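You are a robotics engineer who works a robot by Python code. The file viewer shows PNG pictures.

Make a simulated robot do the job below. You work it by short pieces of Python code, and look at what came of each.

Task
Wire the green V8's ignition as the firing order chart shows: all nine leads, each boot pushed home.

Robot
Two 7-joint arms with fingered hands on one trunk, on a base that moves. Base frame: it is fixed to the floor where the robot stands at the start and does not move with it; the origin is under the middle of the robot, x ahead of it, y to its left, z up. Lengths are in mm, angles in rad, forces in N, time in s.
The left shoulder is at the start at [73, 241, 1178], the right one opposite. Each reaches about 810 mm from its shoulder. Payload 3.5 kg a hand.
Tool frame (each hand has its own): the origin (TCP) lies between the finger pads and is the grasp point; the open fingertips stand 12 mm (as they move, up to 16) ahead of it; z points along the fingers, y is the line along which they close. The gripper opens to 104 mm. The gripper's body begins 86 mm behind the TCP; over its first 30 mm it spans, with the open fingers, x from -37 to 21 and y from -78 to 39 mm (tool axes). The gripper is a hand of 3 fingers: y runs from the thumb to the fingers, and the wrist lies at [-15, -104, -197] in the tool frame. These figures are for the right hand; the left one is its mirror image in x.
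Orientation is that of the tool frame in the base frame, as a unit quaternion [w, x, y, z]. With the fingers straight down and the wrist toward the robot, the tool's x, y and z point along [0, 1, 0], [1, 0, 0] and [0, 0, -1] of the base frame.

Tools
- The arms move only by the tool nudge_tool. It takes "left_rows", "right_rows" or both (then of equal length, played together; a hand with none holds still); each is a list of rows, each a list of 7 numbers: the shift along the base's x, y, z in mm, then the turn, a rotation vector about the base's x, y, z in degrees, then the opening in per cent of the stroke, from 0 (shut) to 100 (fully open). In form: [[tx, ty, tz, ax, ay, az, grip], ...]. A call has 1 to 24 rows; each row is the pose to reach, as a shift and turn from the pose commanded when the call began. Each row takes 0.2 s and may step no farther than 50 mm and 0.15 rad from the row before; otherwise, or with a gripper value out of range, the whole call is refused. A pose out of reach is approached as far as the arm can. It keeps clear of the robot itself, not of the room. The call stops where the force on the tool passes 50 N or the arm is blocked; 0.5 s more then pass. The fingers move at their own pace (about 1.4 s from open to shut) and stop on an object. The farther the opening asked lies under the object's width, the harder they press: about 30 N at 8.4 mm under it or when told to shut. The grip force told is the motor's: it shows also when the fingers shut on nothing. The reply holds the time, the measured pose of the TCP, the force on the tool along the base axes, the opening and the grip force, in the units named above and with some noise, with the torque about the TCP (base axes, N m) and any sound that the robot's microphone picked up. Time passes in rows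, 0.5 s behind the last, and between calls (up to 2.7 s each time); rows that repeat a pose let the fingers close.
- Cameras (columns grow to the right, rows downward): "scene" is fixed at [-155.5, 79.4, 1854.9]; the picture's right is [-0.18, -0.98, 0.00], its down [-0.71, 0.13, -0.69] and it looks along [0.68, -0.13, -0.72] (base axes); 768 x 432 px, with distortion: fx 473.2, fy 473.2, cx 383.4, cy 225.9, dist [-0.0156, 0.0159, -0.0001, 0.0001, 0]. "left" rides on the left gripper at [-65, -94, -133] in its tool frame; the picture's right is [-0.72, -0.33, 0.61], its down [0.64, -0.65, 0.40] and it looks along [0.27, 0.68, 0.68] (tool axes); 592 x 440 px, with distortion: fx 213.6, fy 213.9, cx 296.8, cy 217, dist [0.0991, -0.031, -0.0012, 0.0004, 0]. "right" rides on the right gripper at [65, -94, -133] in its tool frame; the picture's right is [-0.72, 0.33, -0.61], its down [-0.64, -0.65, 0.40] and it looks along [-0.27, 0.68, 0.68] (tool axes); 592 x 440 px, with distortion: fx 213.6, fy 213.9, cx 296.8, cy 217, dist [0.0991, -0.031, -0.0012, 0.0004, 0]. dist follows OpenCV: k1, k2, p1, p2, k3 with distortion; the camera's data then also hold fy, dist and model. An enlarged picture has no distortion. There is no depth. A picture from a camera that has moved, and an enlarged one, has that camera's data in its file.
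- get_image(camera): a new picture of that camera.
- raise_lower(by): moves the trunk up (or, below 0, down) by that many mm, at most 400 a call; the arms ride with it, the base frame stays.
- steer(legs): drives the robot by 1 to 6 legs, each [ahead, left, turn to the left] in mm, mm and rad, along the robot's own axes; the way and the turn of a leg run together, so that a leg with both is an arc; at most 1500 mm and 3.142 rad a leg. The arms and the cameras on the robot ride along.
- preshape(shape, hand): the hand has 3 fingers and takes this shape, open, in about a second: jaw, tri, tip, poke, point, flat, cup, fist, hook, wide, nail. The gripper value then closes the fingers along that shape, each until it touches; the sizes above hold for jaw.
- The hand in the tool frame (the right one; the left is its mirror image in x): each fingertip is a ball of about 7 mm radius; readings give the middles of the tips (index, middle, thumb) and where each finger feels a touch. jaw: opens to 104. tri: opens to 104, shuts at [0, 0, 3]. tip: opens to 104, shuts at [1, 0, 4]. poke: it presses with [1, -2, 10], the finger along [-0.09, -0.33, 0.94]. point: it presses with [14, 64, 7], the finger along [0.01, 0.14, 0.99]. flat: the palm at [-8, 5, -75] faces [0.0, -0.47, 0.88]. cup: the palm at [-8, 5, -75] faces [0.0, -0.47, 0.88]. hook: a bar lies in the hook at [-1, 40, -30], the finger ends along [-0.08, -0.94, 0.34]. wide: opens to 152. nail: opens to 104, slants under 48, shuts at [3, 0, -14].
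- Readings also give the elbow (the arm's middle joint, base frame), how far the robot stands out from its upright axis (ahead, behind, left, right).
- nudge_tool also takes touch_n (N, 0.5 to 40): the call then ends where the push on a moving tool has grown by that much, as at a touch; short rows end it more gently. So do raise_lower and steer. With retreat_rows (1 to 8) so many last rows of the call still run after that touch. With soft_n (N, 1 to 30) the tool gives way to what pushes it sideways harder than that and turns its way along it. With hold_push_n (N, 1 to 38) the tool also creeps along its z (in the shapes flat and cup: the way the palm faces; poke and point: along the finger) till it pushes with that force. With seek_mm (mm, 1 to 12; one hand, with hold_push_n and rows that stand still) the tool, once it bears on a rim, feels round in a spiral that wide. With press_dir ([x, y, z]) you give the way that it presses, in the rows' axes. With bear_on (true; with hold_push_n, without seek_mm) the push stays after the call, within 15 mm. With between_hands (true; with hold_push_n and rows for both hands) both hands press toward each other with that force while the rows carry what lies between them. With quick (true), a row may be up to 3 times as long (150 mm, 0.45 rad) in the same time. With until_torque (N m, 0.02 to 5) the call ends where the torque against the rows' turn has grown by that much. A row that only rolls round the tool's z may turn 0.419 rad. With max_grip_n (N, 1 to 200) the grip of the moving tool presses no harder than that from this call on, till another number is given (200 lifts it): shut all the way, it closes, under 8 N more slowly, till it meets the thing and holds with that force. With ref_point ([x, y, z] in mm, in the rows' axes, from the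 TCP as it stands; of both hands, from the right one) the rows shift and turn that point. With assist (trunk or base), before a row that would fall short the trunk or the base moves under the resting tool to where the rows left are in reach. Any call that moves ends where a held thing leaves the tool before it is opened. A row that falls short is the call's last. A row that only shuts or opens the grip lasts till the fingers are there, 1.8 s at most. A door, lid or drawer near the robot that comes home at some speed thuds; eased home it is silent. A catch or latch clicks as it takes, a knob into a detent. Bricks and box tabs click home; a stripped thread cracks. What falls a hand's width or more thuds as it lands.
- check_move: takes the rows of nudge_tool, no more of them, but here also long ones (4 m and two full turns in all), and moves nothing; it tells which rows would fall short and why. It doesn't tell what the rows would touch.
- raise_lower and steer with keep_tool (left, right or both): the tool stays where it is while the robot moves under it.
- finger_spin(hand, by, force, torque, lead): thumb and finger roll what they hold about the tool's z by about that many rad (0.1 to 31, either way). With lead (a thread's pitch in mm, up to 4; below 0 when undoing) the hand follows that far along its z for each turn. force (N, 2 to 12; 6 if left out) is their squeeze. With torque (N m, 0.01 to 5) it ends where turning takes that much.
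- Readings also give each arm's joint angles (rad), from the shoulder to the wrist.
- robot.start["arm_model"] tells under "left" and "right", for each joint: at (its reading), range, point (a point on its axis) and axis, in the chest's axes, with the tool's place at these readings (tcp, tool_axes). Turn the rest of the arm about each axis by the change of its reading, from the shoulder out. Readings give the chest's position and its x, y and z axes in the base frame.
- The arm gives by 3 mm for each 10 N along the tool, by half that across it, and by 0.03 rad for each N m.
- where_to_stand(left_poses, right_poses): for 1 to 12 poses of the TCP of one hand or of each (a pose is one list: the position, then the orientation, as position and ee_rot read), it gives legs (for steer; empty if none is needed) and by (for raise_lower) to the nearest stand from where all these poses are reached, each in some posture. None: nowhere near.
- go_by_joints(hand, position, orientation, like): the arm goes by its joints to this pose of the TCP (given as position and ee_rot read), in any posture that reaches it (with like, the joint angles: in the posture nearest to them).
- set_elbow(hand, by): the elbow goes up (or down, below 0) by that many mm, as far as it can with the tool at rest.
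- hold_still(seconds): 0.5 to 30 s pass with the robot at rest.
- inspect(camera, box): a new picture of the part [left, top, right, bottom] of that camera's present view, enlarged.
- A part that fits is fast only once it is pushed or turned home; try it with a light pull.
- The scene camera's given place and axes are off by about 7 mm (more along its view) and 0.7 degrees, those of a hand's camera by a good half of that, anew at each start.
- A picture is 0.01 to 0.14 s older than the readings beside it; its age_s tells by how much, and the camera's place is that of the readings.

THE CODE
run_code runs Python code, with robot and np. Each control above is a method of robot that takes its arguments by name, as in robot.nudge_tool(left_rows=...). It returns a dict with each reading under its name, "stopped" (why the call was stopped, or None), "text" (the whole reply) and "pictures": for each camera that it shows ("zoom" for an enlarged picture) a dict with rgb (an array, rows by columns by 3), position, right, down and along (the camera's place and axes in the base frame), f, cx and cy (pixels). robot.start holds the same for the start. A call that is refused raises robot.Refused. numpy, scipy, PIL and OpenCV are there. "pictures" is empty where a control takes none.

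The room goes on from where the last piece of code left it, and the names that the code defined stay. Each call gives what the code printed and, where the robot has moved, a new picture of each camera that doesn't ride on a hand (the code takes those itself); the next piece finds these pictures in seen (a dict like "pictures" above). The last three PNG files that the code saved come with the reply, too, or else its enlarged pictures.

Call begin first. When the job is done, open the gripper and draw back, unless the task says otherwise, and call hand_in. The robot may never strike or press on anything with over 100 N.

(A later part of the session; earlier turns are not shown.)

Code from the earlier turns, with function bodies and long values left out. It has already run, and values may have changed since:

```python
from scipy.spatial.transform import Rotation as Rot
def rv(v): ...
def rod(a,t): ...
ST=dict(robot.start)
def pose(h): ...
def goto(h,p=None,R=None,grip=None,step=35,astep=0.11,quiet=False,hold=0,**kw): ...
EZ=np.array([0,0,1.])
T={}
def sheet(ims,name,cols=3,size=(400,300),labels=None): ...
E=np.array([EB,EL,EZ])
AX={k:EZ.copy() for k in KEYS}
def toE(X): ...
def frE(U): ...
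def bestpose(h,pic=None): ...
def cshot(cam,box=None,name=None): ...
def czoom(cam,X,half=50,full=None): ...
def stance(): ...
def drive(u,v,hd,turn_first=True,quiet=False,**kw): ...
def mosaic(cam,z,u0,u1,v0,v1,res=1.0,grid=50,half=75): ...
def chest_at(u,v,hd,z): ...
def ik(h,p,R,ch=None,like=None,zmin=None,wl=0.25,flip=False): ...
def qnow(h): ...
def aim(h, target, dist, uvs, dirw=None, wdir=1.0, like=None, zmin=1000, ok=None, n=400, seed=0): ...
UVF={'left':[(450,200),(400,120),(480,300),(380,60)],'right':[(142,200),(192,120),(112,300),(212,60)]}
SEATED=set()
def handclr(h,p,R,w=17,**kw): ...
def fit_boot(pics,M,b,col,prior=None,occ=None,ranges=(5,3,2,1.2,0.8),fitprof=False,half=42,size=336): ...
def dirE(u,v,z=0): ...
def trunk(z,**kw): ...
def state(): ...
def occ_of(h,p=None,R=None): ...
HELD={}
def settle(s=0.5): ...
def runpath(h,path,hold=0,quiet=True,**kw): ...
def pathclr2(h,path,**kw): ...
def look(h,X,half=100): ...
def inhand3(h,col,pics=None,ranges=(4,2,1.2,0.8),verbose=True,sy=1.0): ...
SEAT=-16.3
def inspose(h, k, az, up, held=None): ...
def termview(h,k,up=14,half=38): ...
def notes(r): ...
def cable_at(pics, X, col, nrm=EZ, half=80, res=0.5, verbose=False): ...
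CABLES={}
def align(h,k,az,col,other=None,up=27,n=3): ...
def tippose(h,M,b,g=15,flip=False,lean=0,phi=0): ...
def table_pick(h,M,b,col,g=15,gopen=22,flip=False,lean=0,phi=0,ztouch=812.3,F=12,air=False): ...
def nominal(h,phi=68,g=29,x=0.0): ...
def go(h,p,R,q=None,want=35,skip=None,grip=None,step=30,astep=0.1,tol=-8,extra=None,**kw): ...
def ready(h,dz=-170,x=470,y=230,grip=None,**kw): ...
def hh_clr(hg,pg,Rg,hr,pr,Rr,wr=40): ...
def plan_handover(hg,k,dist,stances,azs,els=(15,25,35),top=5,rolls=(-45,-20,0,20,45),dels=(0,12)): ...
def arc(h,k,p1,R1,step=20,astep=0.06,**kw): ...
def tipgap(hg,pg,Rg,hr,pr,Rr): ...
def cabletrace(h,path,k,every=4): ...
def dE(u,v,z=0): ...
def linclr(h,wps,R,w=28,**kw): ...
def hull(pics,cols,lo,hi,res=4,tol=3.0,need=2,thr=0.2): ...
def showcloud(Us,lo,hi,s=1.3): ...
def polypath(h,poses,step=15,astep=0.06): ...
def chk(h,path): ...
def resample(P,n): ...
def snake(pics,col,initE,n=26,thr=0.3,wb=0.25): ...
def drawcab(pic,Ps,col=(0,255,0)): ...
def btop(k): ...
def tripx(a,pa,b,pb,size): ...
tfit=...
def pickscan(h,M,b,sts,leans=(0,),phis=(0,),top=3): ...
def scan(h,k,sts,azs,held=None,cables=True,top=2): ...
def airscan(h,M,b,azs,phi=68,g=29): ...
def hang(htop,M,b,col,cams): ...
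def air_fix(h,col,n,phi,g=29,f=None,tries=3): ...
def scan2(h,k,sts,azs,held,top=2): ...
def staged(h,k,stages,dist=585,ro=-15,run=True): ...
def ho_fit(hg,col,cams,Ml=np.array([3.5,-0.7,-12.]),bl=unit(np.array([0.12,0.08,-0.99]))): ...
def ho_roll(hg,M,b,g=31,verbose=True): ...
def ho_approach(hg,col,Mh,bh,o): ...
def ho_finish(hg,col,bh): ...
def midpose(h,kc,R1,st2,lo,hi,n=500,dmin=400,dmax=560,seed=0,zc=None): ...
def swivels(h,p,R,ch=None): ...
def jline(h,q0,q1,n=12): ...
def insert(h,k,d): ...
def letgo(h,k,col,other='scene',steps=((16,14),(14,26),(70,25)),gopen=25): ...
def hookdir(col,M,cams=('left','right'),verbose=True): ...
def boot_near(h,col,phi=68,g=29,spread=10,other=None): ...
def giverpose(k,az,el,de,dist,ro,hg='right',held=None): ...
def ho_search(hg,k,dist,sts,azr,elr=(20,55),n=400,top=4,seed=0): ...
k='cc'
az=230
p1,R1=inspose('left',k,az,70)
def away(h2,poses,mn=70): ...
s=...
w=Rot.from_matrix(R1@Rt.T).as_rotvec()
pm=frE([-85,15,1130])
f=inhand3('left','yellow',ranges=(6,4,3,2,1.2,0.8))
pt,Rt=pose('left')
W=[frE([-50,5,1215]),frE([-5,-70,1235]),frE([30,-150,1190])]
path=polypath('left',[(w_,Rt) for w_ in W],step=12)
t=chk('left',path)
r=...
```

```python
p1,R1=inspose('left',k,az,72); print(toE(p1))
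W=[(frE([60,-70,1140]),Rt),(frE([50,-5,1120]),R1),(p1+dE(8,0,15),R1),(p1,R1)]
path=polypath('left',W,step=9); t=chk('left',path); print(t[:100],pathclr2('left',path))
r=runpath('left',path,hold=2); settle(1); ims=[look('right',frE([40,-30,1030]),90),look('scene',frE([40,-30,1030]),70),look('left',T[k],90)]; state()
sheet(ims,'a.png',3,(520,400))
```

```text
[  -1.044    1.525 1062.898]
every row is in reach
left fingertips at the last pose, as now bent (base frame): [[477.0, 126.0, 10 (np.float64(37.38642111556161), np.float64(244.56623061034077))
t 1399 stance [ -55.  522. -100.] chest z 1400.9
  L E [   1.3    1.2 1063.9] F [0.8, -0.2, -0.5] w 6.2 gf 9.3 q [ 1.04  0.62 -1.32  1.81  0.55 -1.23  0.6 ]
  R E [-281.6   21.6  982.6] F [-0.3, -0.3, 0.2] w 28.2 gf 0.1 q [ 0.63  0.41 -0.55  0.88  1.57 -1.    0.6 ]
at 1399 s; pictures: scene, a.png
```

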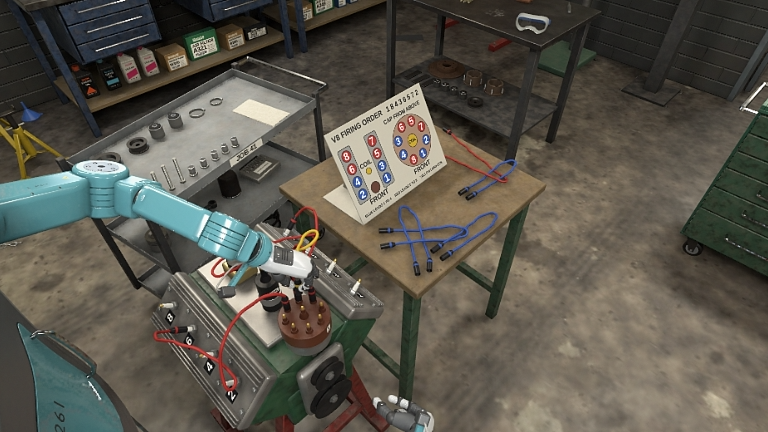

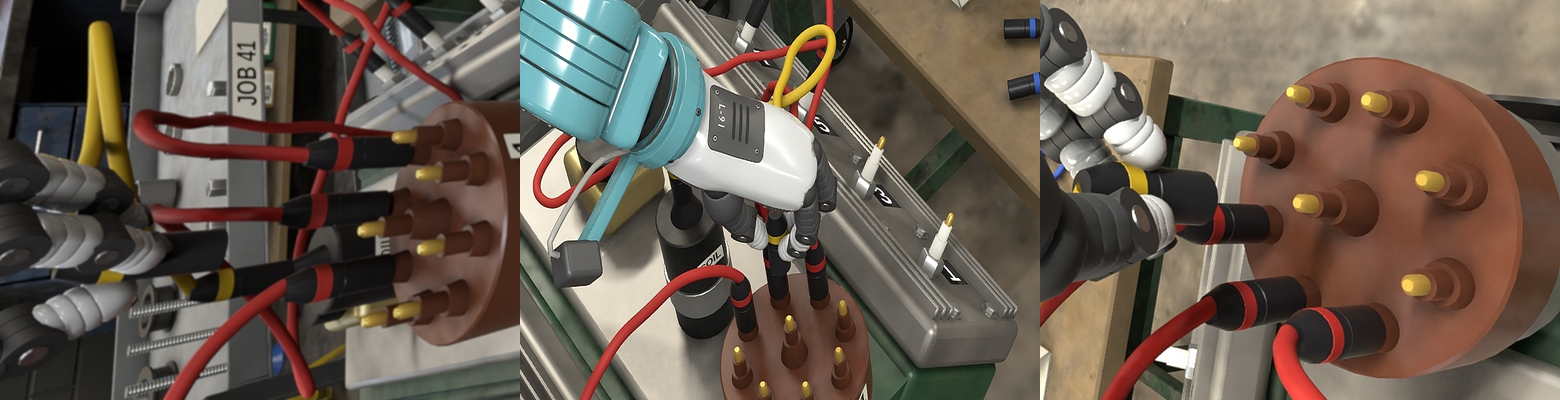

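```python
ph,Rh=bestpose('left'); X=ph+Rh@(HELD['left'][0]-HELD['left'][1]*22)
f=inhand3('left','yellow',pics=[czoom('right',X,50)],ranges=(8,6,4,3,2,1.2,0.8),sy=4); ims=list(f['ims']); print(ST['left_touch'])
print([(a,np.round(handclr('left',*inspose('left',k,a,0),19,skip=k)).tolist()) for a in (215,225,235,245,255)])
p,R=inspose('left',k,az,36); r=goto('left',p,R,step=8,astep=0.04,quiet=True,hold=1)
f,d,ok=align('left',k,az,'yellow','right'); print(ok); state()
sheet(ims+f['ims']+[np.array(termview('left',k)),look('scene',T[k],45)],'a.png',3,(420,400))
```

```text
left mouth [-8.1  1.7 32.7] axis [-0.324 -0.011  0.946] held at s=30.4 c [1.7 2.1 3.9] edges 63 74 moved 3.2 mm 4.1 deg
[[-5.5, 6.5, 4.6], [5.7, 8.6, 3.3], [1.2, -5.6, 3.1]]
[(215, [7.0, 41.0]), (225, [11.0, 42.0]), (235, [14.0, 46.0]), (245, [13.0, 51.0]), (255, [10.0, 53.0])]
  register ['cc', 'c8', 'c4', 'c3', 'c2', 'c1'] [ 0.4   0.39 -0.03]
  register ['cc', 'c8', 'c4', 'c2', 'c1'] [-0.18 -0.02  0.06]
  left mouth [-7.7  1.9 32.2] axis [-0.31  -0.001  0.951] held at s=29.0 c [1.3 1.9 4.6] edges 59 63 moved 0.6 mm 1.0 deg
  lateral [-1.1 -1.4  0. ] up 37.3 tilt 0.6
  register ['cc', 'c8', 'c4', 'c3', 'c2', 'c1'] [0.06 0.21 0.45]
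  register ['cc', 'c8', 'c4', 'c2', 'c1'] [-0.29 -0.07  0.09]
  left mouth [-7.7  1.8 32.1] axis [-0.308 -0.004  0.952] held at s=29.1 c [1.3 1.9 4.4] edges 58 63 moved 0.2 mm 0.2 deg
  lateral [ 0.5 -0.2  0. ] up 26.4 tilt 0.6
True
t 1401 stance [ -55.  522. -100.] chest z 1401.5
  L E [  -0.     2.6 1019. ] F [0.0, 0.6, 0.2] w 6.2 gf 9.1 q [ 0.96  0.61 -1.38  1.76  0.38 -1.14  0.67]
  R E [-281.6   21.6  982.6] F [-0.1, 0.5, -1.4] w 28.2 gf 0.0 q [ 0.63  0.4  -0.55  0.88  1.57 -1.    0.59]
at 1401 s; pictures: scene, a.png
```

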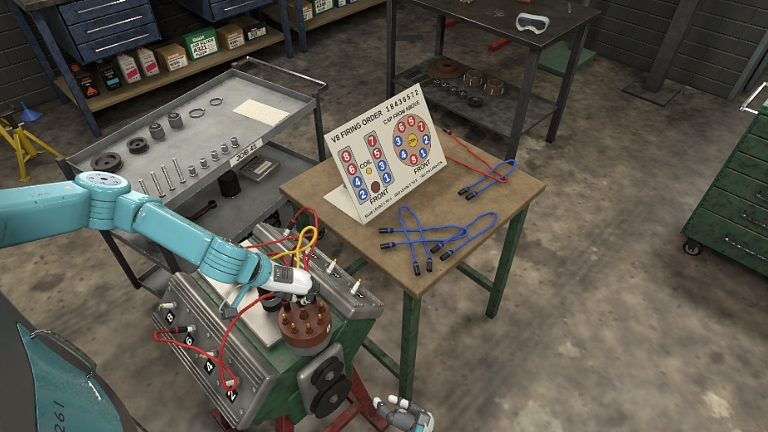

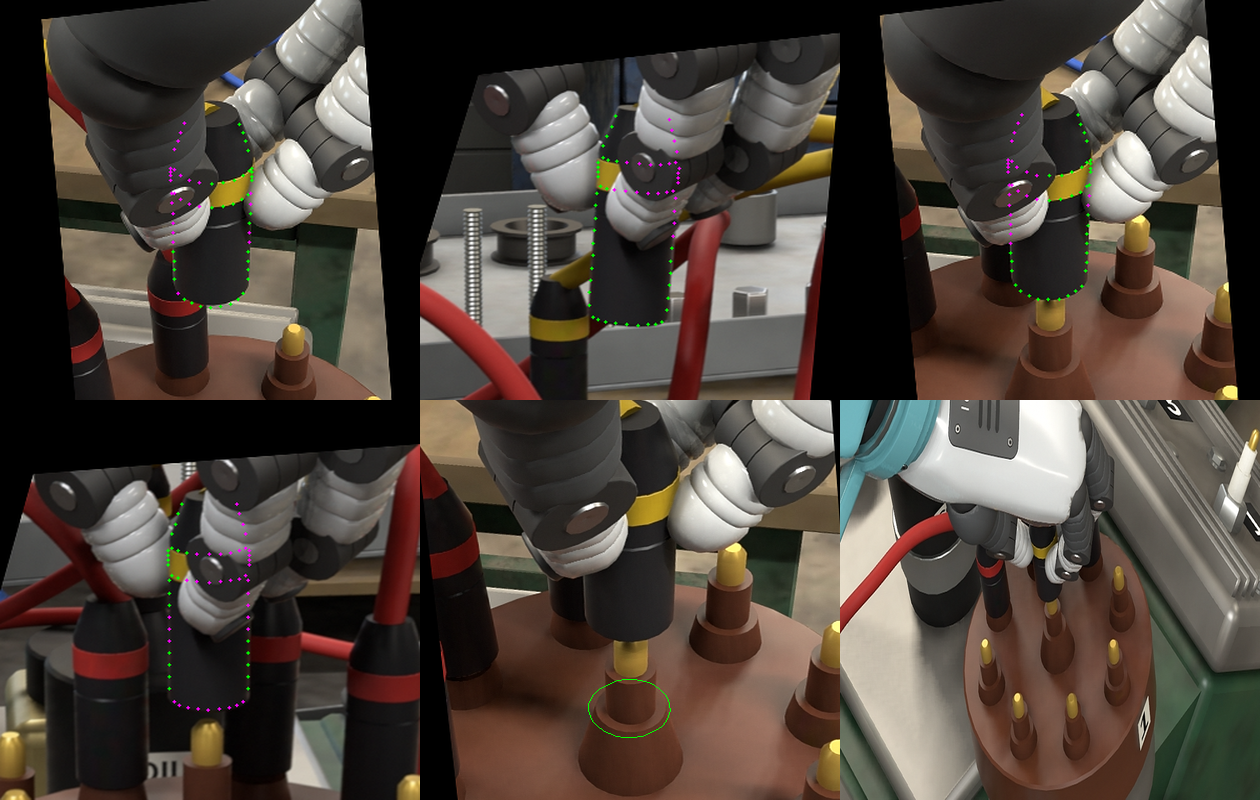

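```python
snap,up,F0=insert('left',k,d)
```

```text
up 15.7 lat [-0.3  0.3  0. ] Fax -0.1 Flat [0.3 0.1 0. ] w 6.2  []
  up 12.0 lat [0.3 0.3 0. ] Fax -0.1 Flat [ 0.2 -0.1  0. ] w 5.5  []
  up 9.6 lat [-1.3  0.2  0. ] Fax 2.7 Flat [0.3 0.6 0. ] w 6.0  []
  up 5.7 lat [-2.1 -0.7  0. ] Fax 6.2 Flat [-0.1  0.9  0. ] w 5.9  []
  grip 6.4 18.7 [[-5.6, 6.1, 4.2], [5.7, 9.0, 3.7], [0.1, -6.1, 3.2]]
  up 4.1 lat [-1.1 -0.7  0. ] Fax 11.6 Flat [-0.7  1.   0. ] w 6.7  []
  up 3.9 lat [ 0.4 -1.5  0. ] Fax 14.1 Flat [-1.2  1.3  0. ] w 7.2  []
  HEARD snap
  up -0.5 lat [ 0.6 -1.3  0. ] Fax 14.1 Flat [-0.2  1.4  0. ] w 7.3  [('heard', 'snap')]
   [[-5.8, 6.0, 3.5], [5.8, 9.2, 3.2], [0.4, -7.0, 2.7]] 19.3
snap True
t 1412 stance [ -55.  522. -100.] chest z 1401.7
  L E [ -0.9   4.1 993. ] F [-0.5, -2.7, -0.1] w 7.3 gf 19.3 q [ 0.91  0.59 -1.39  1.71  0.32 -1.08  0.68]
  R E [-283.6   22.7  983.9] F [-0.3, -0.4, -0.4] w 28.2 gf 0.1 q [ 0.63  0.4  -0.55  0.88  1.57 -1.    0.59]
at 1412 s; pictures: scene, a.png
```

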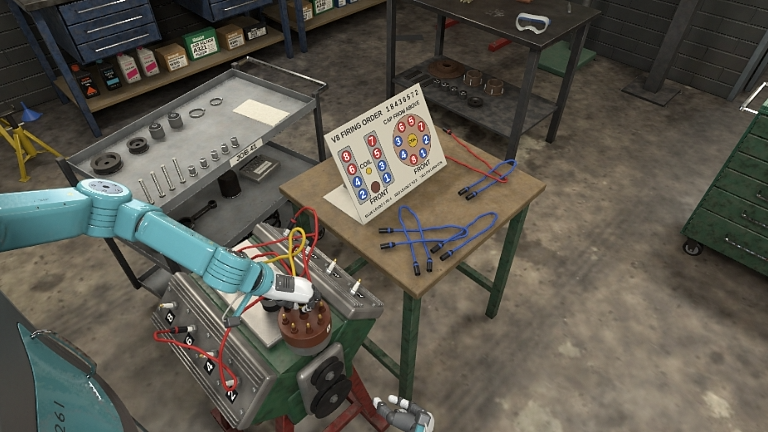

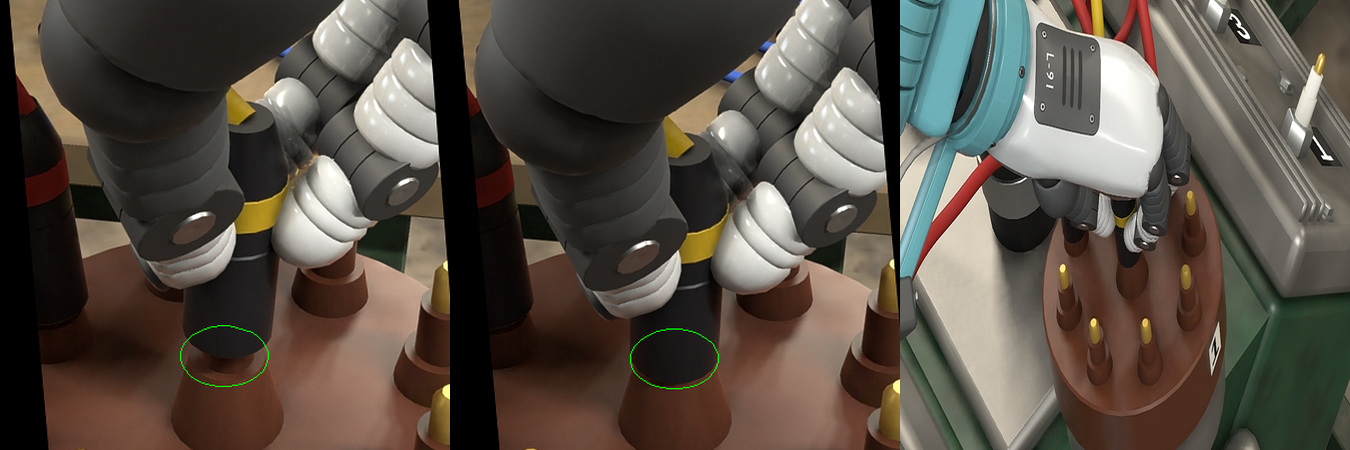

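```python
f=letgo('left',k,'yellow','right',steps=((22,10),(22,25),(70,70)),gopen=22); ims=list(f['ims'])
def check_boot(k,col,cams):
    pics=[]; 
    for c in cams:
        zo=czoom(c,T[k]+AX[k]*5,50 if c!='scene' else 64); 
        if c=='scene': zo['tool']=bestpose('left')
        pics.append(zo)
    def prior(M,b):
        e=M-b*4-T[k]; e=e-AX[k]*(e@AX[k]); return np.r_[e/1.0,np.cross(b,AX[k])/0.08]
    f=fit_boot(pics,T[k]+AX[k]*(SEAT+1),-AX[k],col,prior=prior,occ=np.r_[occ_of('left'),occ_of('right')],ranges=(5,3,2,1.2,0.8)); f['up']=(f['M']-T[k])@AX[k]-SEAT
    print(' ',k,'up %.1f'%f['up'],'tilt',np.degrees(f['b']+AX[k]).round(1),'edges',f['n'],f['N']); return f
fc=check_boot('cc','yellow',('right','scene')); fl=check_boot('coil','yellow',('right','scene'))
sheet(ims+fc['ims']+fl['ims'],'a.png',3,(400,380))
```

```text
standing: up 0.5 tilt [ 1.7 -0.5  0. ] edges 99 105
  way out [[11.0, 60.0], [26.0, 85.0], [59.0, 127.0]]
  [] [0.4, -0.7, 0.7]   [] [-0.2, 0.3, 0.0]   [] [-0.4, 0.0, -0.2] 
  cc up 0.7 tilt [2.4 0.2 0.1] edges 56 58
  coil up 0.3 tilt [ 0.3 -0.3  0. ] edges 94 104
at 1418 s; pictures: scene, a.png
```

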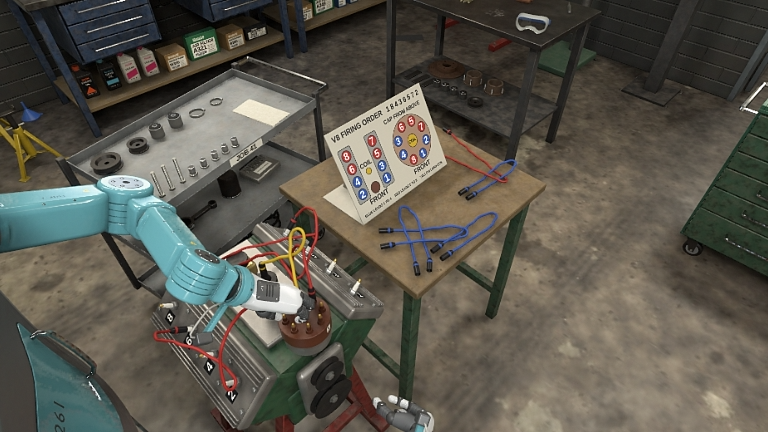

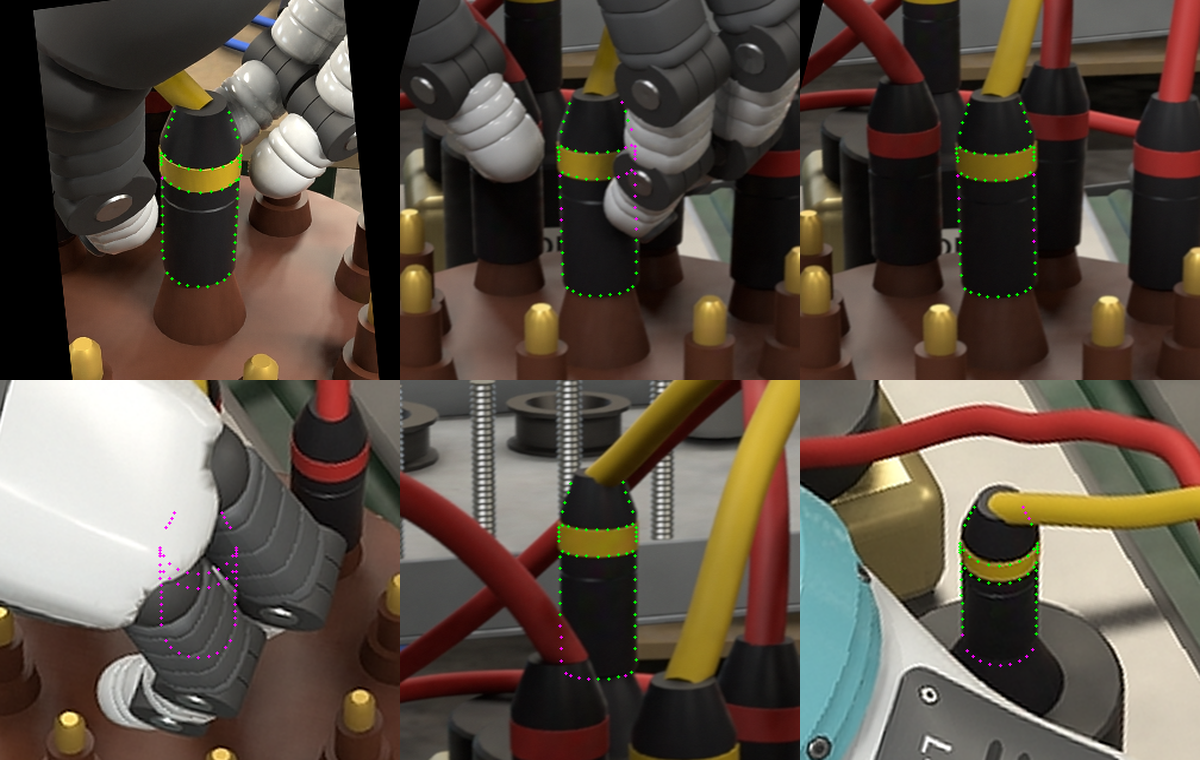

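```python
CABLES['y']=frE(np.array([btop('cc'),[15,-15,1045],[60,-70,1075],[85,-110,1070],[110,-60,1055],btop('coil')]))
r=ready('left',dz=-130,x=450,y=230,grip=46); r=ready('right',dz=-130,x=450,y=230,grip=22)
base=set(SEATED)
def clrscan(h,k,seated,phi=72,g=28.5,w=17,up=0):
    out=[]
    for az in range(0,360,5):
        p,R=inspose(h,k,az,up,nominal(h,phi,g)); out.append((round(float(min(handclr(h,p,R,w,skip=k,seated=seated,cables=False))),1),az))
    pk=[o for i,o in enumerate(out) if o[0]>=out[i-1][0] and o[0]>out[(i+1)%len(out)][0]]; pk.sort(reverse=True); return pk[:4]
s_=set(base)
for k_ in ('c3','c4','c8','c2','c1'):
    print(k_,'L',clrscan('left',k_,s_),'R',clrscan('right',k_,s_)); s_.add(k_)
s_.discard('c1'); print('c1 last, up 10',clrscan('left','c1',s_,up=10), 'phi 80',clrscan('left','c1',s_,phi=80),'phi 64',clrscan('left','c1',s_,phi=64))
```

```text
c3 L [(7.7, 180), (3.7, 80), (3.7, 15), (-2.8, 265)] R [(9.7, 40), (3.5, 185), (0.2, 115), (-2.8, 230)]
c4 L [(7.7, 225), (3.7, 60), (3.6, 125), (-2.9, 310)] R [(9.7, 85), (3.5, 230), (0.2, 160), (-2.8, 275)]
c8 L [(7.7, 270), (3.7, 105), (3.6, 170), (-2.8, 355)] R [(9.7, 130), (3.5, 275), (0.2, 205), (-2.8, 320)]
c2 L [(9.0, 275), (3.5, 130), (0.2, 200), (-2.8, 85)] R [(7.7, 135), (3.8, 300), (3.6, 235), (-2.8, 50)]
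c1 L [(3.7, 215), (0.2, 155), (-2.8, 40), (-3.4, 0)] R [(3.6, 190), (0.2, 250), (-2.8, 5), (-3.4, 45)]
c1 last, up 10 [(7.1, 215), (2.8, 155), (-0.8, 40), (-0.9, 280)] phi 80 [(5.3, 225), (2.7, 165), (-1.0, 35), (-3.6, 355)] phi 64 [(3.1, 215), (-2.3, 145), (-3.4, 5), (-3.7, 280)]
at 1424 s; pictures: scene
```

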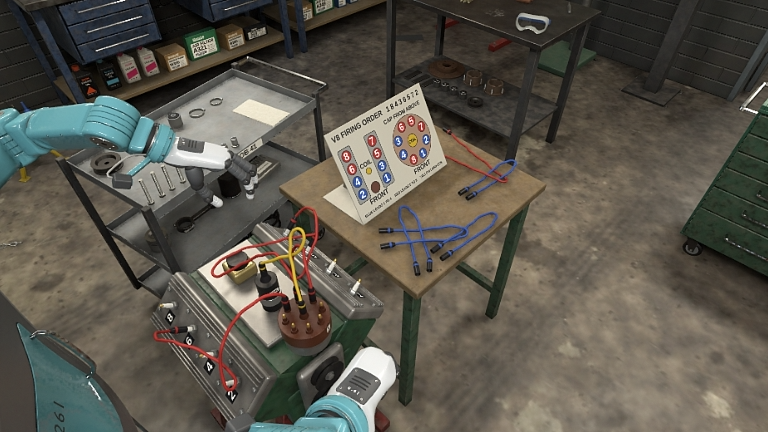

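```python
Xa=frE([100,215,935]); r=trunk(1380)
y_=dirE(0.45,-0.87,0); Rg=np.array([np.cross(y_,-EZ),y_,-EZ]).T
WP=[[130,200,1030],[200,150,1075],[260,80,1050],[285,50,995]]
for ya in (0,-20,-40):
    R_=rod(EZ,np.radians(ya))@Rg; print(ya,[ (lambda s:s and round(float(s['score']),2))(ik('left',frE(P_),R_,zmin=1000)) for P_ in [[100,215,1020],[100,215,912]]+WP])
s=aim('left',Xa,300,UVF['left'],dirw=dirE(-0.3,0.0,-0.9),like=qnow('left'),ok=lambda p,R:min(handclr('left',p,R,40))>50); r=go('left',s[1],s[2],q=s[3]['q'])
pics=[czoom('left',Xa,110),czoom('scene',Xa,64)]
Ps=[cable_at(pics,frE([u_,215,935]),'red',nrm=dirE(1,0,0),half=45,verbose=True) for u_ in (80,100,120)]
sheet([p['rgb'] for p in pics],'a.png',2,(500,375))
```

```text
0 [-0.54, -0.32, None, None, 0.36, 0.45]
-20 [None, -0.21, None, None, 0.37, 0.45]
-40 [None, 0.01, None, None, 0.44, 0.45]
[([80.0, 205.4, 924.4], 110)]
[([100.0, 213.4, 934.6], 108)]
[([120.0, 227.0, 941.7], 100)]
at 1428 s; pictures: scene, a.png
```

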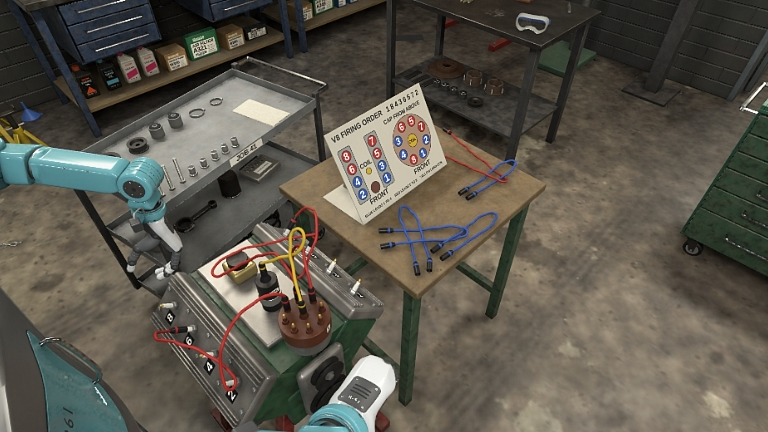

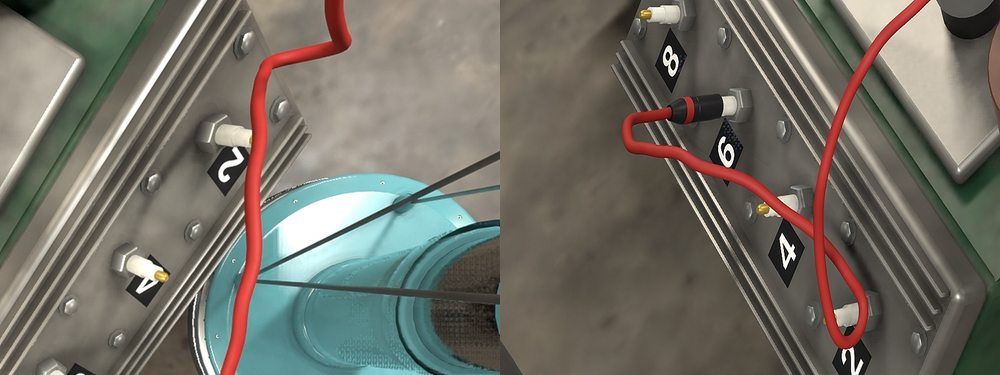

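```python
best=[]
for st in [(u,v,hd,z) for u in (-50,50,150) for v in (680,760) for hd in (-90,-75) for z in (1340,1400)]:
    sc=[ik('left',frE(P_),Rg,chest_at(*st),zmin=1000) for P_ in [[100,215,1020],[100,215,912]]+WP]
    if all(sc): best.append((round(float(min(x['score'] for x in sc)),2),st))
best.sort(reverse=True); print(best[:4]); st=best[0][1]
r=ready('left',dz=-200,x=480,y=230,grip=40); r=drive(*st[:3],turn_first=False); r=trunk(st[3])
Xg=Ps[1]; r=go('left',Xg+[0,0,70],Rg,grip=40); r=goto('left',Xg-[0,0,20],Rg,step=15,quiet=True,hold=1); print(notes(r),ST['left_contact_force'])
r=goto('left',grip=0,max_grip_n=5,quiet=True,hold=1); state()
sheet([look('left',Xg,70),look('scene',Xg,70)],'a.png',2,(500,375))
```

```text
[(0.4, (-50, 680, -90, 1400)), (0.38, (-50, 680, -90, 1340)), (0.36, (50, 680, -90, 1400)), (0.35, (50, 680, -90, 1340))]
stance [-46.128 676.055 -90.18 ] stop None t 1433.6 []
[] [0.2, 0.6, -0.6]
t 1442 stance [-46. 676. -90.] chest z 1400.7
  L E [100.3 214.8 915.5] F [0.2, -0.1, -0.1] w 0.0 gf 5.3 q [ 0.49  0.34 -0.99  1.53 -0.07 -1.42  1.44]
  R E [-280.   227.5 1267.1] F [-0.3, 0.1, -0.4] w 21.9 gf 0.0 q [ 0.76  1.06 -0.45  2.27  1.05 -1.26  0.49]
at 1442 s; pictures: scene, a.png
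```

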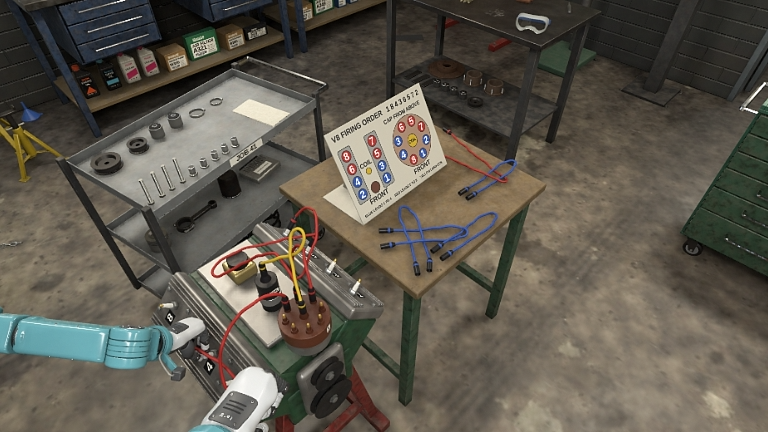

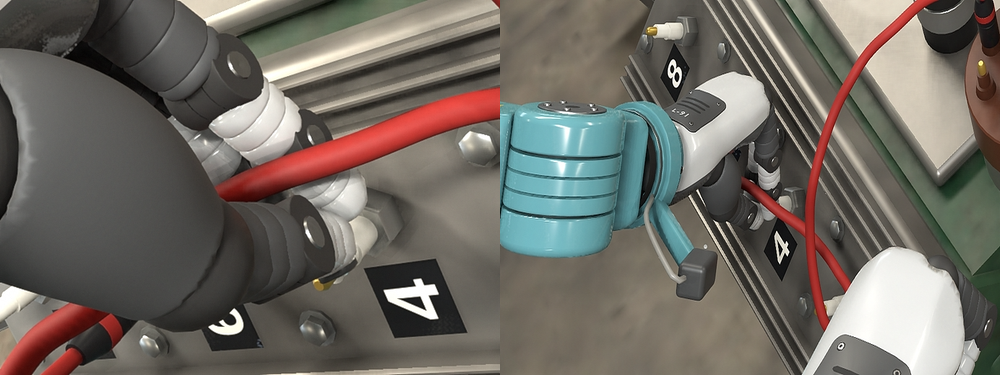

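```python
path=polypath('left',[(frE(P_),Rg) for P_ in WP],step=14); print(chk('left',path)[:60]); n2=len(path)//2
r=runpath('left',path[:n2],touch_n=3.5); print(r['stopped'],ST['left_contact_force']); ims=[look('scene',frE([150,110,980]),120)]
if not r['stopped']: r=runpath('left',path[n2:],touch_n=3.5,hold=1); print(r['stopped'],ST['left_contact_force'])
ims+=[look('scene',frE([150,110,980]),120),cshot('left')['rgb']]; state(); sheet(ims,'a.png',3,(520,390))
```

```text
every row is in reach
left fingertips at the last pose, as n
!! stopped stopped in row 9 (left hand): the force on the tool changed by as much as was asked; the commanded pose now lies on the row's line, as far along as the tool got
stopped in row 9 (left hand): the force on the tool changed by as much as was asked; the commanded pose now lies on the row's line, as far along as the tool got [1.1, 1.2, -1.7]
t 1447 stance [-46. 676. -90.] chest z 1401.2
  L E [ 126.5  200.3 1020. ] F [1.1, 1.2, -1.7] w 0.0 gf 5.0 q [ 0.59  0.44 -0.88  1.81  0.08 -1.66  1.3 ]
  R E [-279.8  227.4 1267.2] F [0.5, 0.0, 0.2] w 21.9 gf 0.1 q [ 0.76  1.06 -0.45  2.27  1.05 -1.26  0.49]
at 1447 s; pictures: scene, a.png
```

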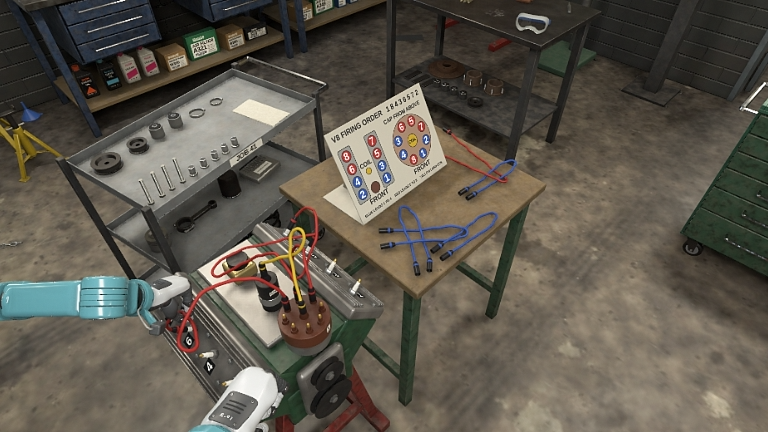

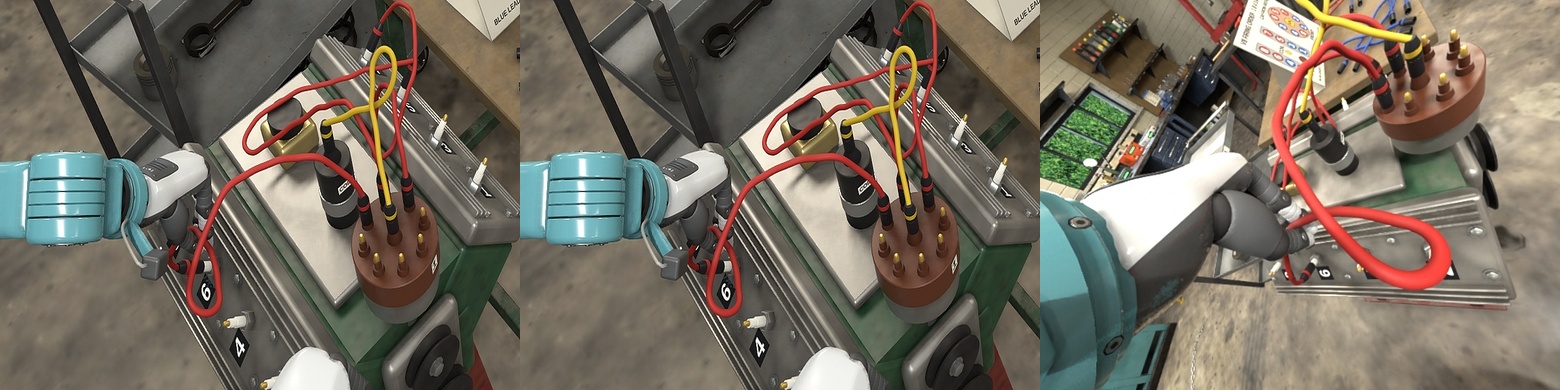

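```python
WP=[[165,185,1000],[220,140,990],[275,95,950]]
path=polypath('left',[(frE(P_),Rg) for P_ in WP],step=12); print(chk('left',path)[:60],pathclr2('left',path,cables=False))
r=runpath('left',path,touch_n=3.5,hold=1); print(r['stopped'],ST['left_contact_force'])
ims=[look('scene',frE([150,110,980]),120),cshot('left')['rgb']]; state(); sheet(ims,'a.png',2,(600,450))
```

```text
every row is in reach
left fingertips at the last pose, as n (np.float64(40.713892485921406), np.float64(294.64541236954295))
None [-1.2, 0.4, 0.2]
t 1456 stance [-46. 676. -90.] chest z 1400.6
  L E [275.   95.  949.9] F [-1.2, 0.4, 0.2] w 0.0 gf 4.7 q [ 0.71  0.5  -0.79  1.13  0.26 -1.05  1.03]
  R E [-280.   227.5 1267.1] F [-0.1, 0.2, 0.6] w 21.9 gf 0.0 q [ 0.76  1.06 -0.45  2.27  1.05 -1.26  0.49]
at 1456 s; pictures: scene, a.png
```

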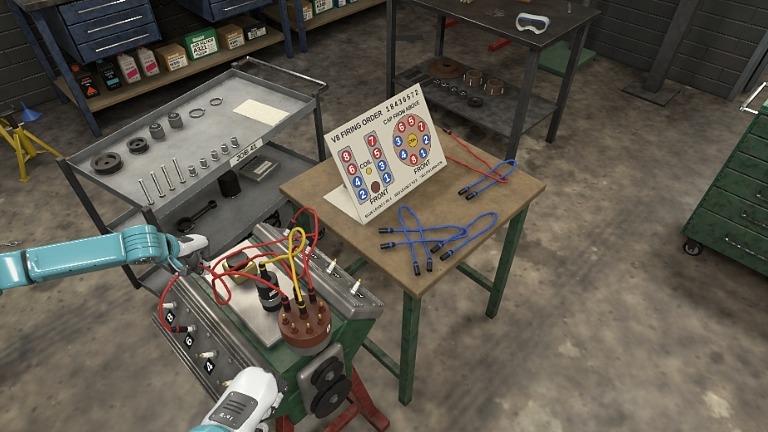

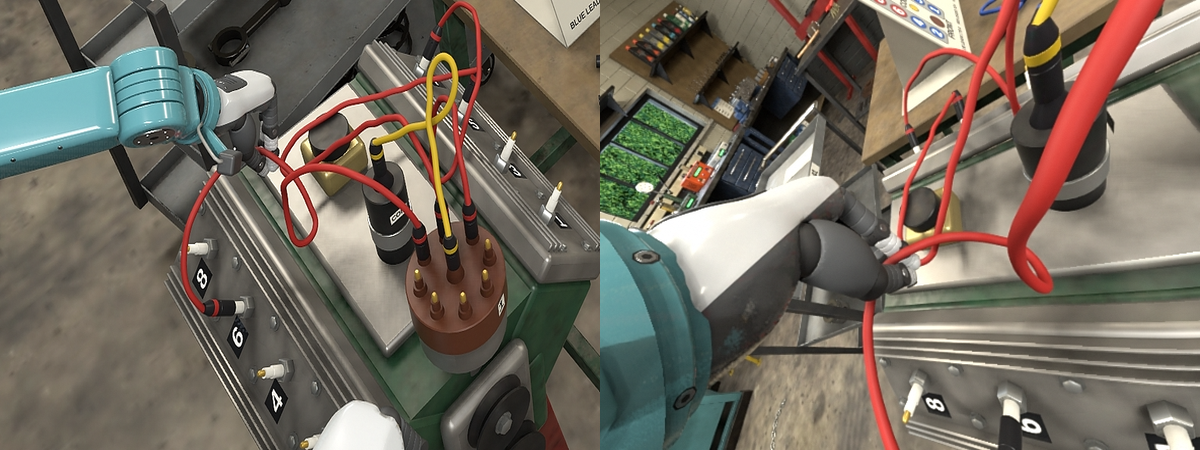

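```python
r=goto('left',frE([255,88,925]),Rg,step=10,quiet=True,touch_n=3.5); print(r['stopped']); r=goto('left',grip=35,quiet=True)
r=goto('left',frE([250,110,1090]),Rg,step=16,quiet=True); settle(3)
pics=[czoom('scene',frE([150,110,950]),120),czoom('left',frE([170,120,930]),200)]
sheet([p_['rgb'] for p_ in pics],'a.png',2,(640,480))
```

```text
None
at 1465 s; pictures: scene, a.png
```

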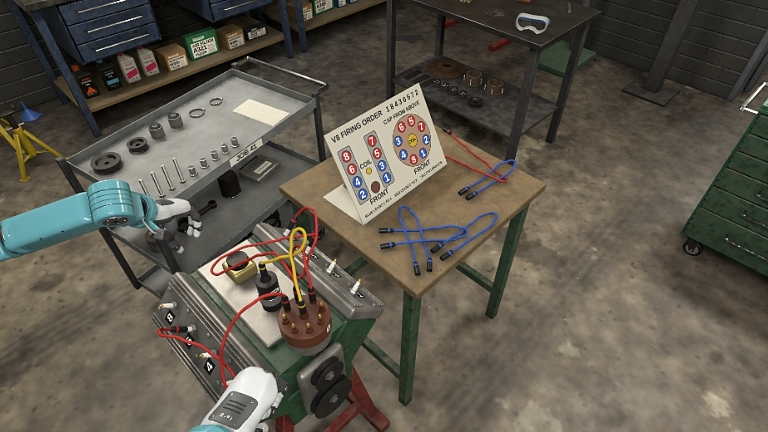

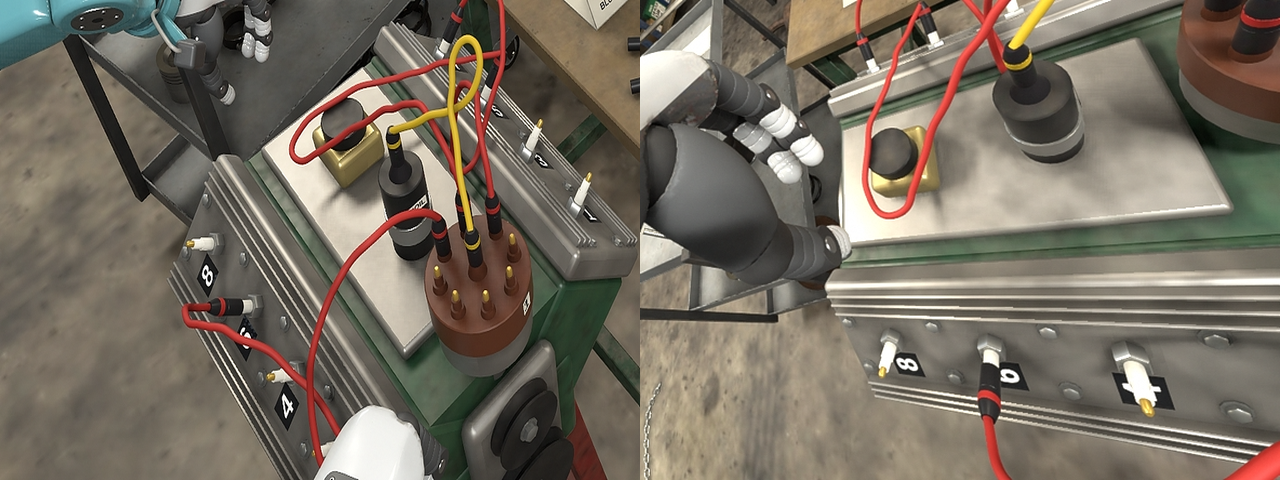

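```python
r=ready('left',dz=-130,x=450,y=230,grip=46)
r=drive(-560,700,-60,turn_first=False); r=drive(-560,-400,-10,turn_first=False); r=drive(-385,-520,0,turn_first=False)
s=aim('right',frE([50,-520,807]),360,UVF['right'],dirw=dirE(0.05,0,-1),like=qnow('right'),ok=lambda p,R:min(handclr('right',p,R,40))>60 and hh_clr('left',*pose('left'),'right',p,R,30)>80); print(toE(s[1]),s[3]['q'])
r=go('right',s[1],s[2],q=s[3]['q']); mosaic('right',807,-90,220,-780,-320,res=0.4).save('a.png')
```

```text
stance [-571.706  695.711  -59.412] stop None t 1471.8 []
stance [-544.637 -399.38    -8.877] stop None t 1479.6 []
stance [-387.318 -520.462    0.175] stop None t 1482.2 []
[ 127.02  -555.627 1040.915] [ 0.949  0.314 -1.212  1.546  0.471 -1.224  0.688]
at 1485 s; pictures: scene, a.png
```

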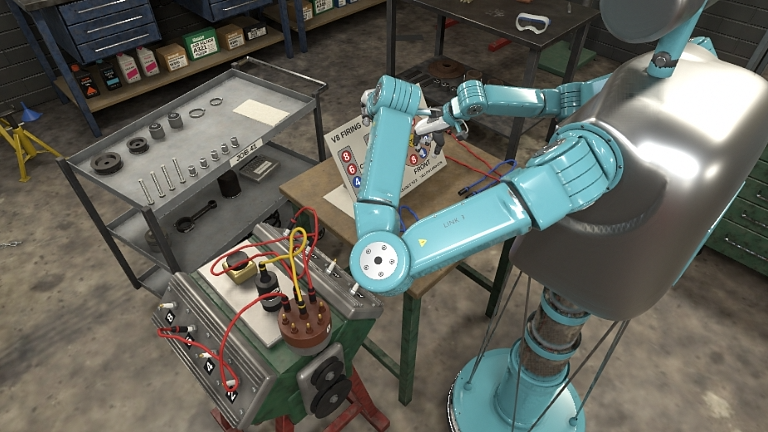

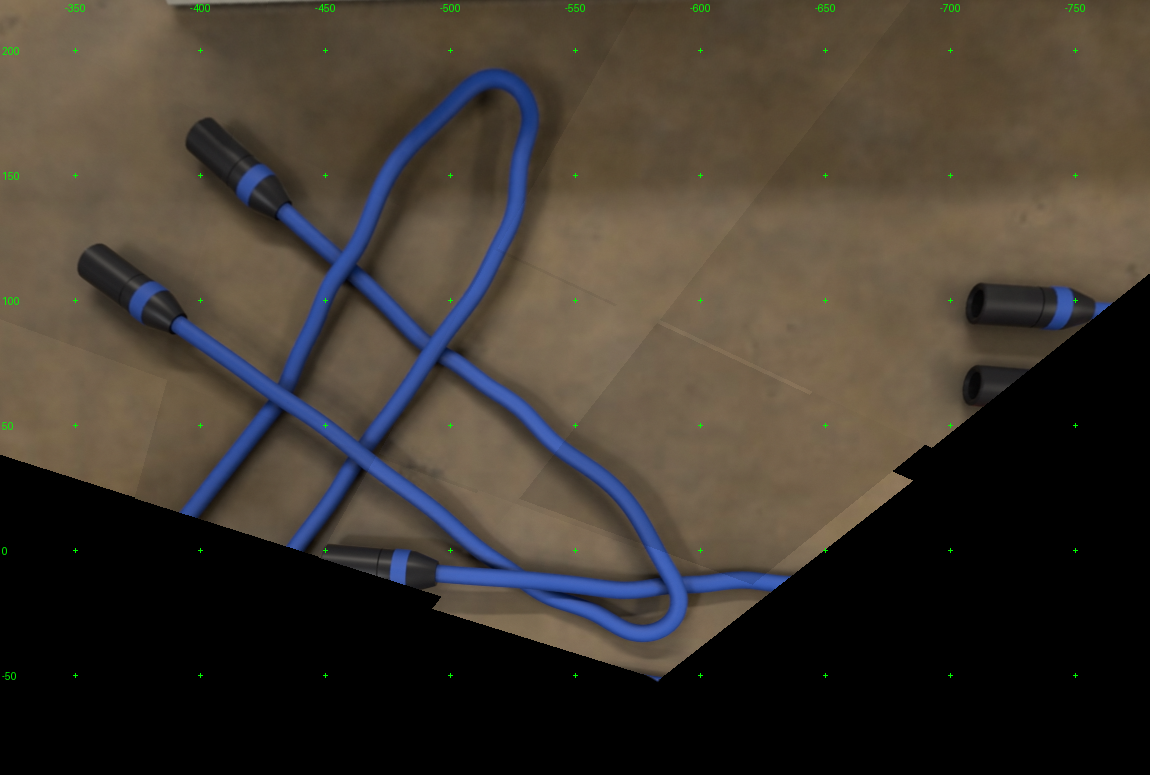

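```python
r=ready('right',dz=-200,x=450,y=130,grip=22); r=drive(-470,-330,0)
s=aim('right',frE([0,-410,807]),330,UVF['right'],dirw=dirE(0.05,0,-1),like=qnow('right'),ok=lambda p,R:min(handclr('right',p,R,40))>60 and hh_clr('left',*pose('left'),'right',p,R,30)>80); print(toE(s[1]),s[3]['q'])
r=go('right',s[1],s[2],q=s[3]['q']); mosaic('right',807,-100,150,-620,-290,res=0.45).save('a.png')
```

```text
stance [-471.652 -328.647    0.347] stop None t 1488.7 []
[ -15.486 -519.639  994.77 ] [ 1.117  0.537 -1.479  1.513  0.875 -1.536  1.351]
at 1492 s; pictures: scene, a.png
```

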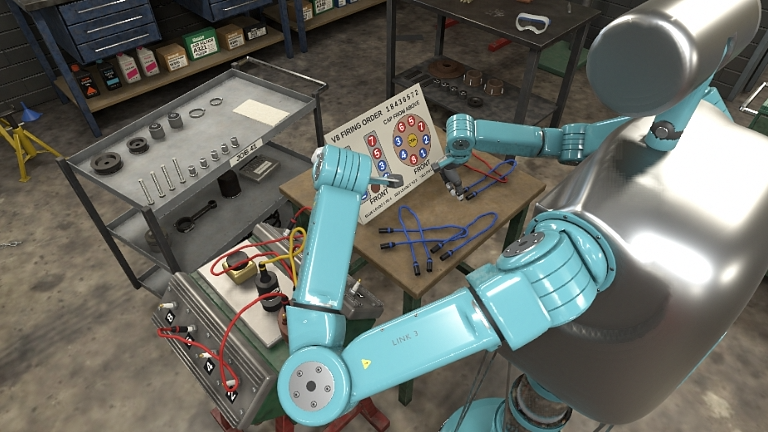

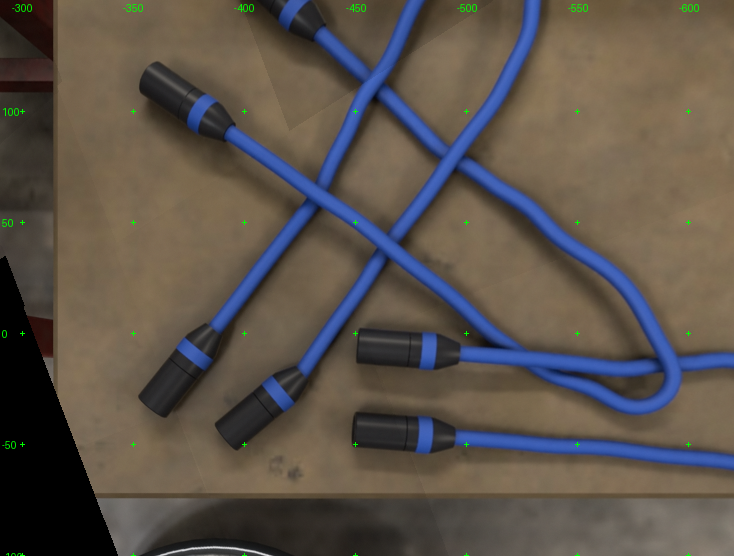

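```python
def pick(h,ME,bE,col,gopen=22,**kw):
    fa=tfit(h,ME,bE,col); M,b=fa['M'],fa['b']
    if fa['n']<40: sheet(fa['ims'],'a.png',1,(400,400)); raise RuntimeError('poor fit')
    opts=[]
    for flip in (False,True):
        p,R=tippose(h,M,b,15,flip); s=ik(h,p,R,zmin=950); s1=ik(h,p+[0,0,65],R,zmin=950)
        if s and s1: opts.append((min(s['score'],s1['score']),flip,p,R))
    sc,flip,p,R=max(opts,key=lambda t:t[0]); print('  score %.2f'%sc,flip,(E@R[:,1]).round(2))
    go(h,p+[0,0,65],R,grip=gopen); fa=tfit(h,toE(M),E@b,col)
    if fa['n']<40 or np.linalg.norm(fa['M']-M)>5: sheet(fa['ims'],'a.png',1,(400,400)); raise RuntimeError('poor fit 2')
    ok=table_pick(h,fa['M'],fa['b'],col,g=15,gopen=gopen,flip=flip,**kw); return ok,fa
r=trunk(1340); ok,fa=pick('right',(-32,-359),(-0.78,0.62),'blue'); print(ok)
sheet(fa['ims']+[look('right',pose('right')[0],60),cshot('right')['rgb']],'a.png',3,(450,380))
```

```text
boot E [ -32.5 -358.2  807.8] [-0.779  0.627 -0.008] edges 63 63
  score 0.43 False [0.63 0.78 0.  ]
boot E [ -32.5 -357.6  807.9] [-0.773  0.635  0.001] edges 58 61
  down at z 813.3 lat [-0.1  0.1] touch [[3.9, 19.7, 11.5], None, None]
  w 11.7 12.3 [[1.4, 6.9, 2.3], None, [0.2, -8.3, 3.3]]
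  lifted w 11.6 12.8 [[0.3, 7.2, 3.1], None, [-0.4, -7.5, 3.7]] []
True
at 1505 s; pictures: scene, a.png
```

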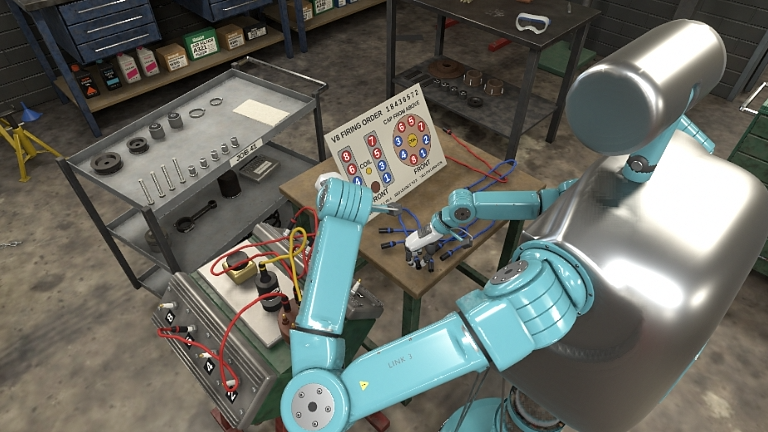

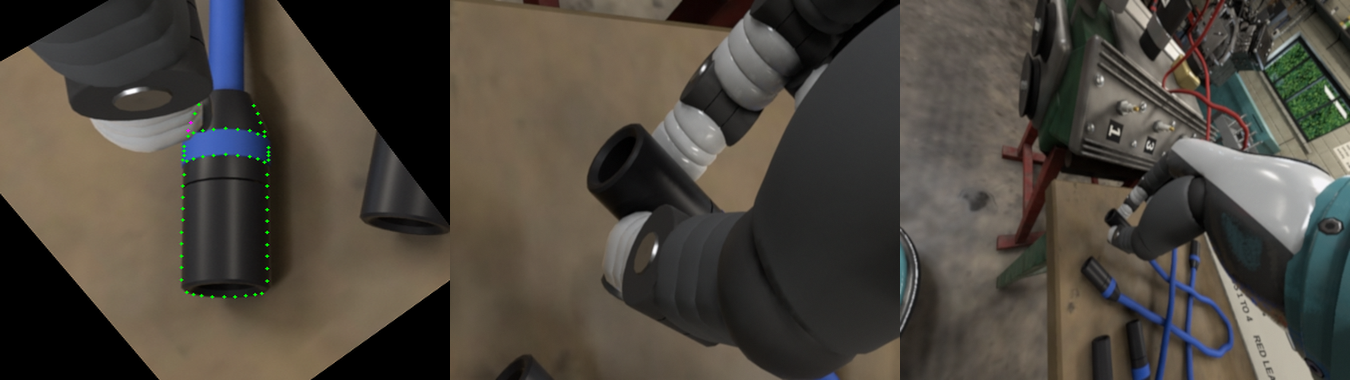

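```python
pt,Rt=pose('right'); path=polypath('right',[(pt+dE(-105,80,3),Rt)],step=9); print(chk('right',path)[:60],pathclr2('right',path))
r=runpath('right',path,hold=1); ims=[look('scene',frE([20,-450,807]),70),cshot('right')['rgb']]; print(ST['right_grip_width'])
u0,v0,hd0=stance(); r=drive(u0-100,v0+70,0,touch_n=8); ims+=[look('scene',frE([20,-450,807]),70),cshot('right')['rgb']]; state()
sheet(ims,'a.png',2,(600,430))
```

```text
every row is in reach
right fingertips at the last pose, as  (np.float64(26.75708358695572), np.float64(291.64102033589734))
10.7
  HEARD thud, thud, thud
stance [-569.721 -261.767    0.29 ] stop None t 1511.9 [('right_touch', [[1.6, 6.9, 4.5], None, [0.9, -8.5, 2.4]]), ('heard', 'thud, thud, thud')]
t 1512 stance [-570. -262.    0.] chest z 1340.3
  L E [-119.   -29.4 1211.8] F [0.4, -0.4, 0.4] w 46.8 gf 0.1 q [ 0.77  1.02 -0.42  2.29  1.04 -1.33  0.5 ]
  R E [-224.2 -218.2  840. ] F [0.7, 0.6, -1.0] w 8.8 gf 12.3 q [ 0.26  0.17 -0.93  1.64  0.23 -0.99  0.06]
at 1513 s; pictures: scene, a.png
```

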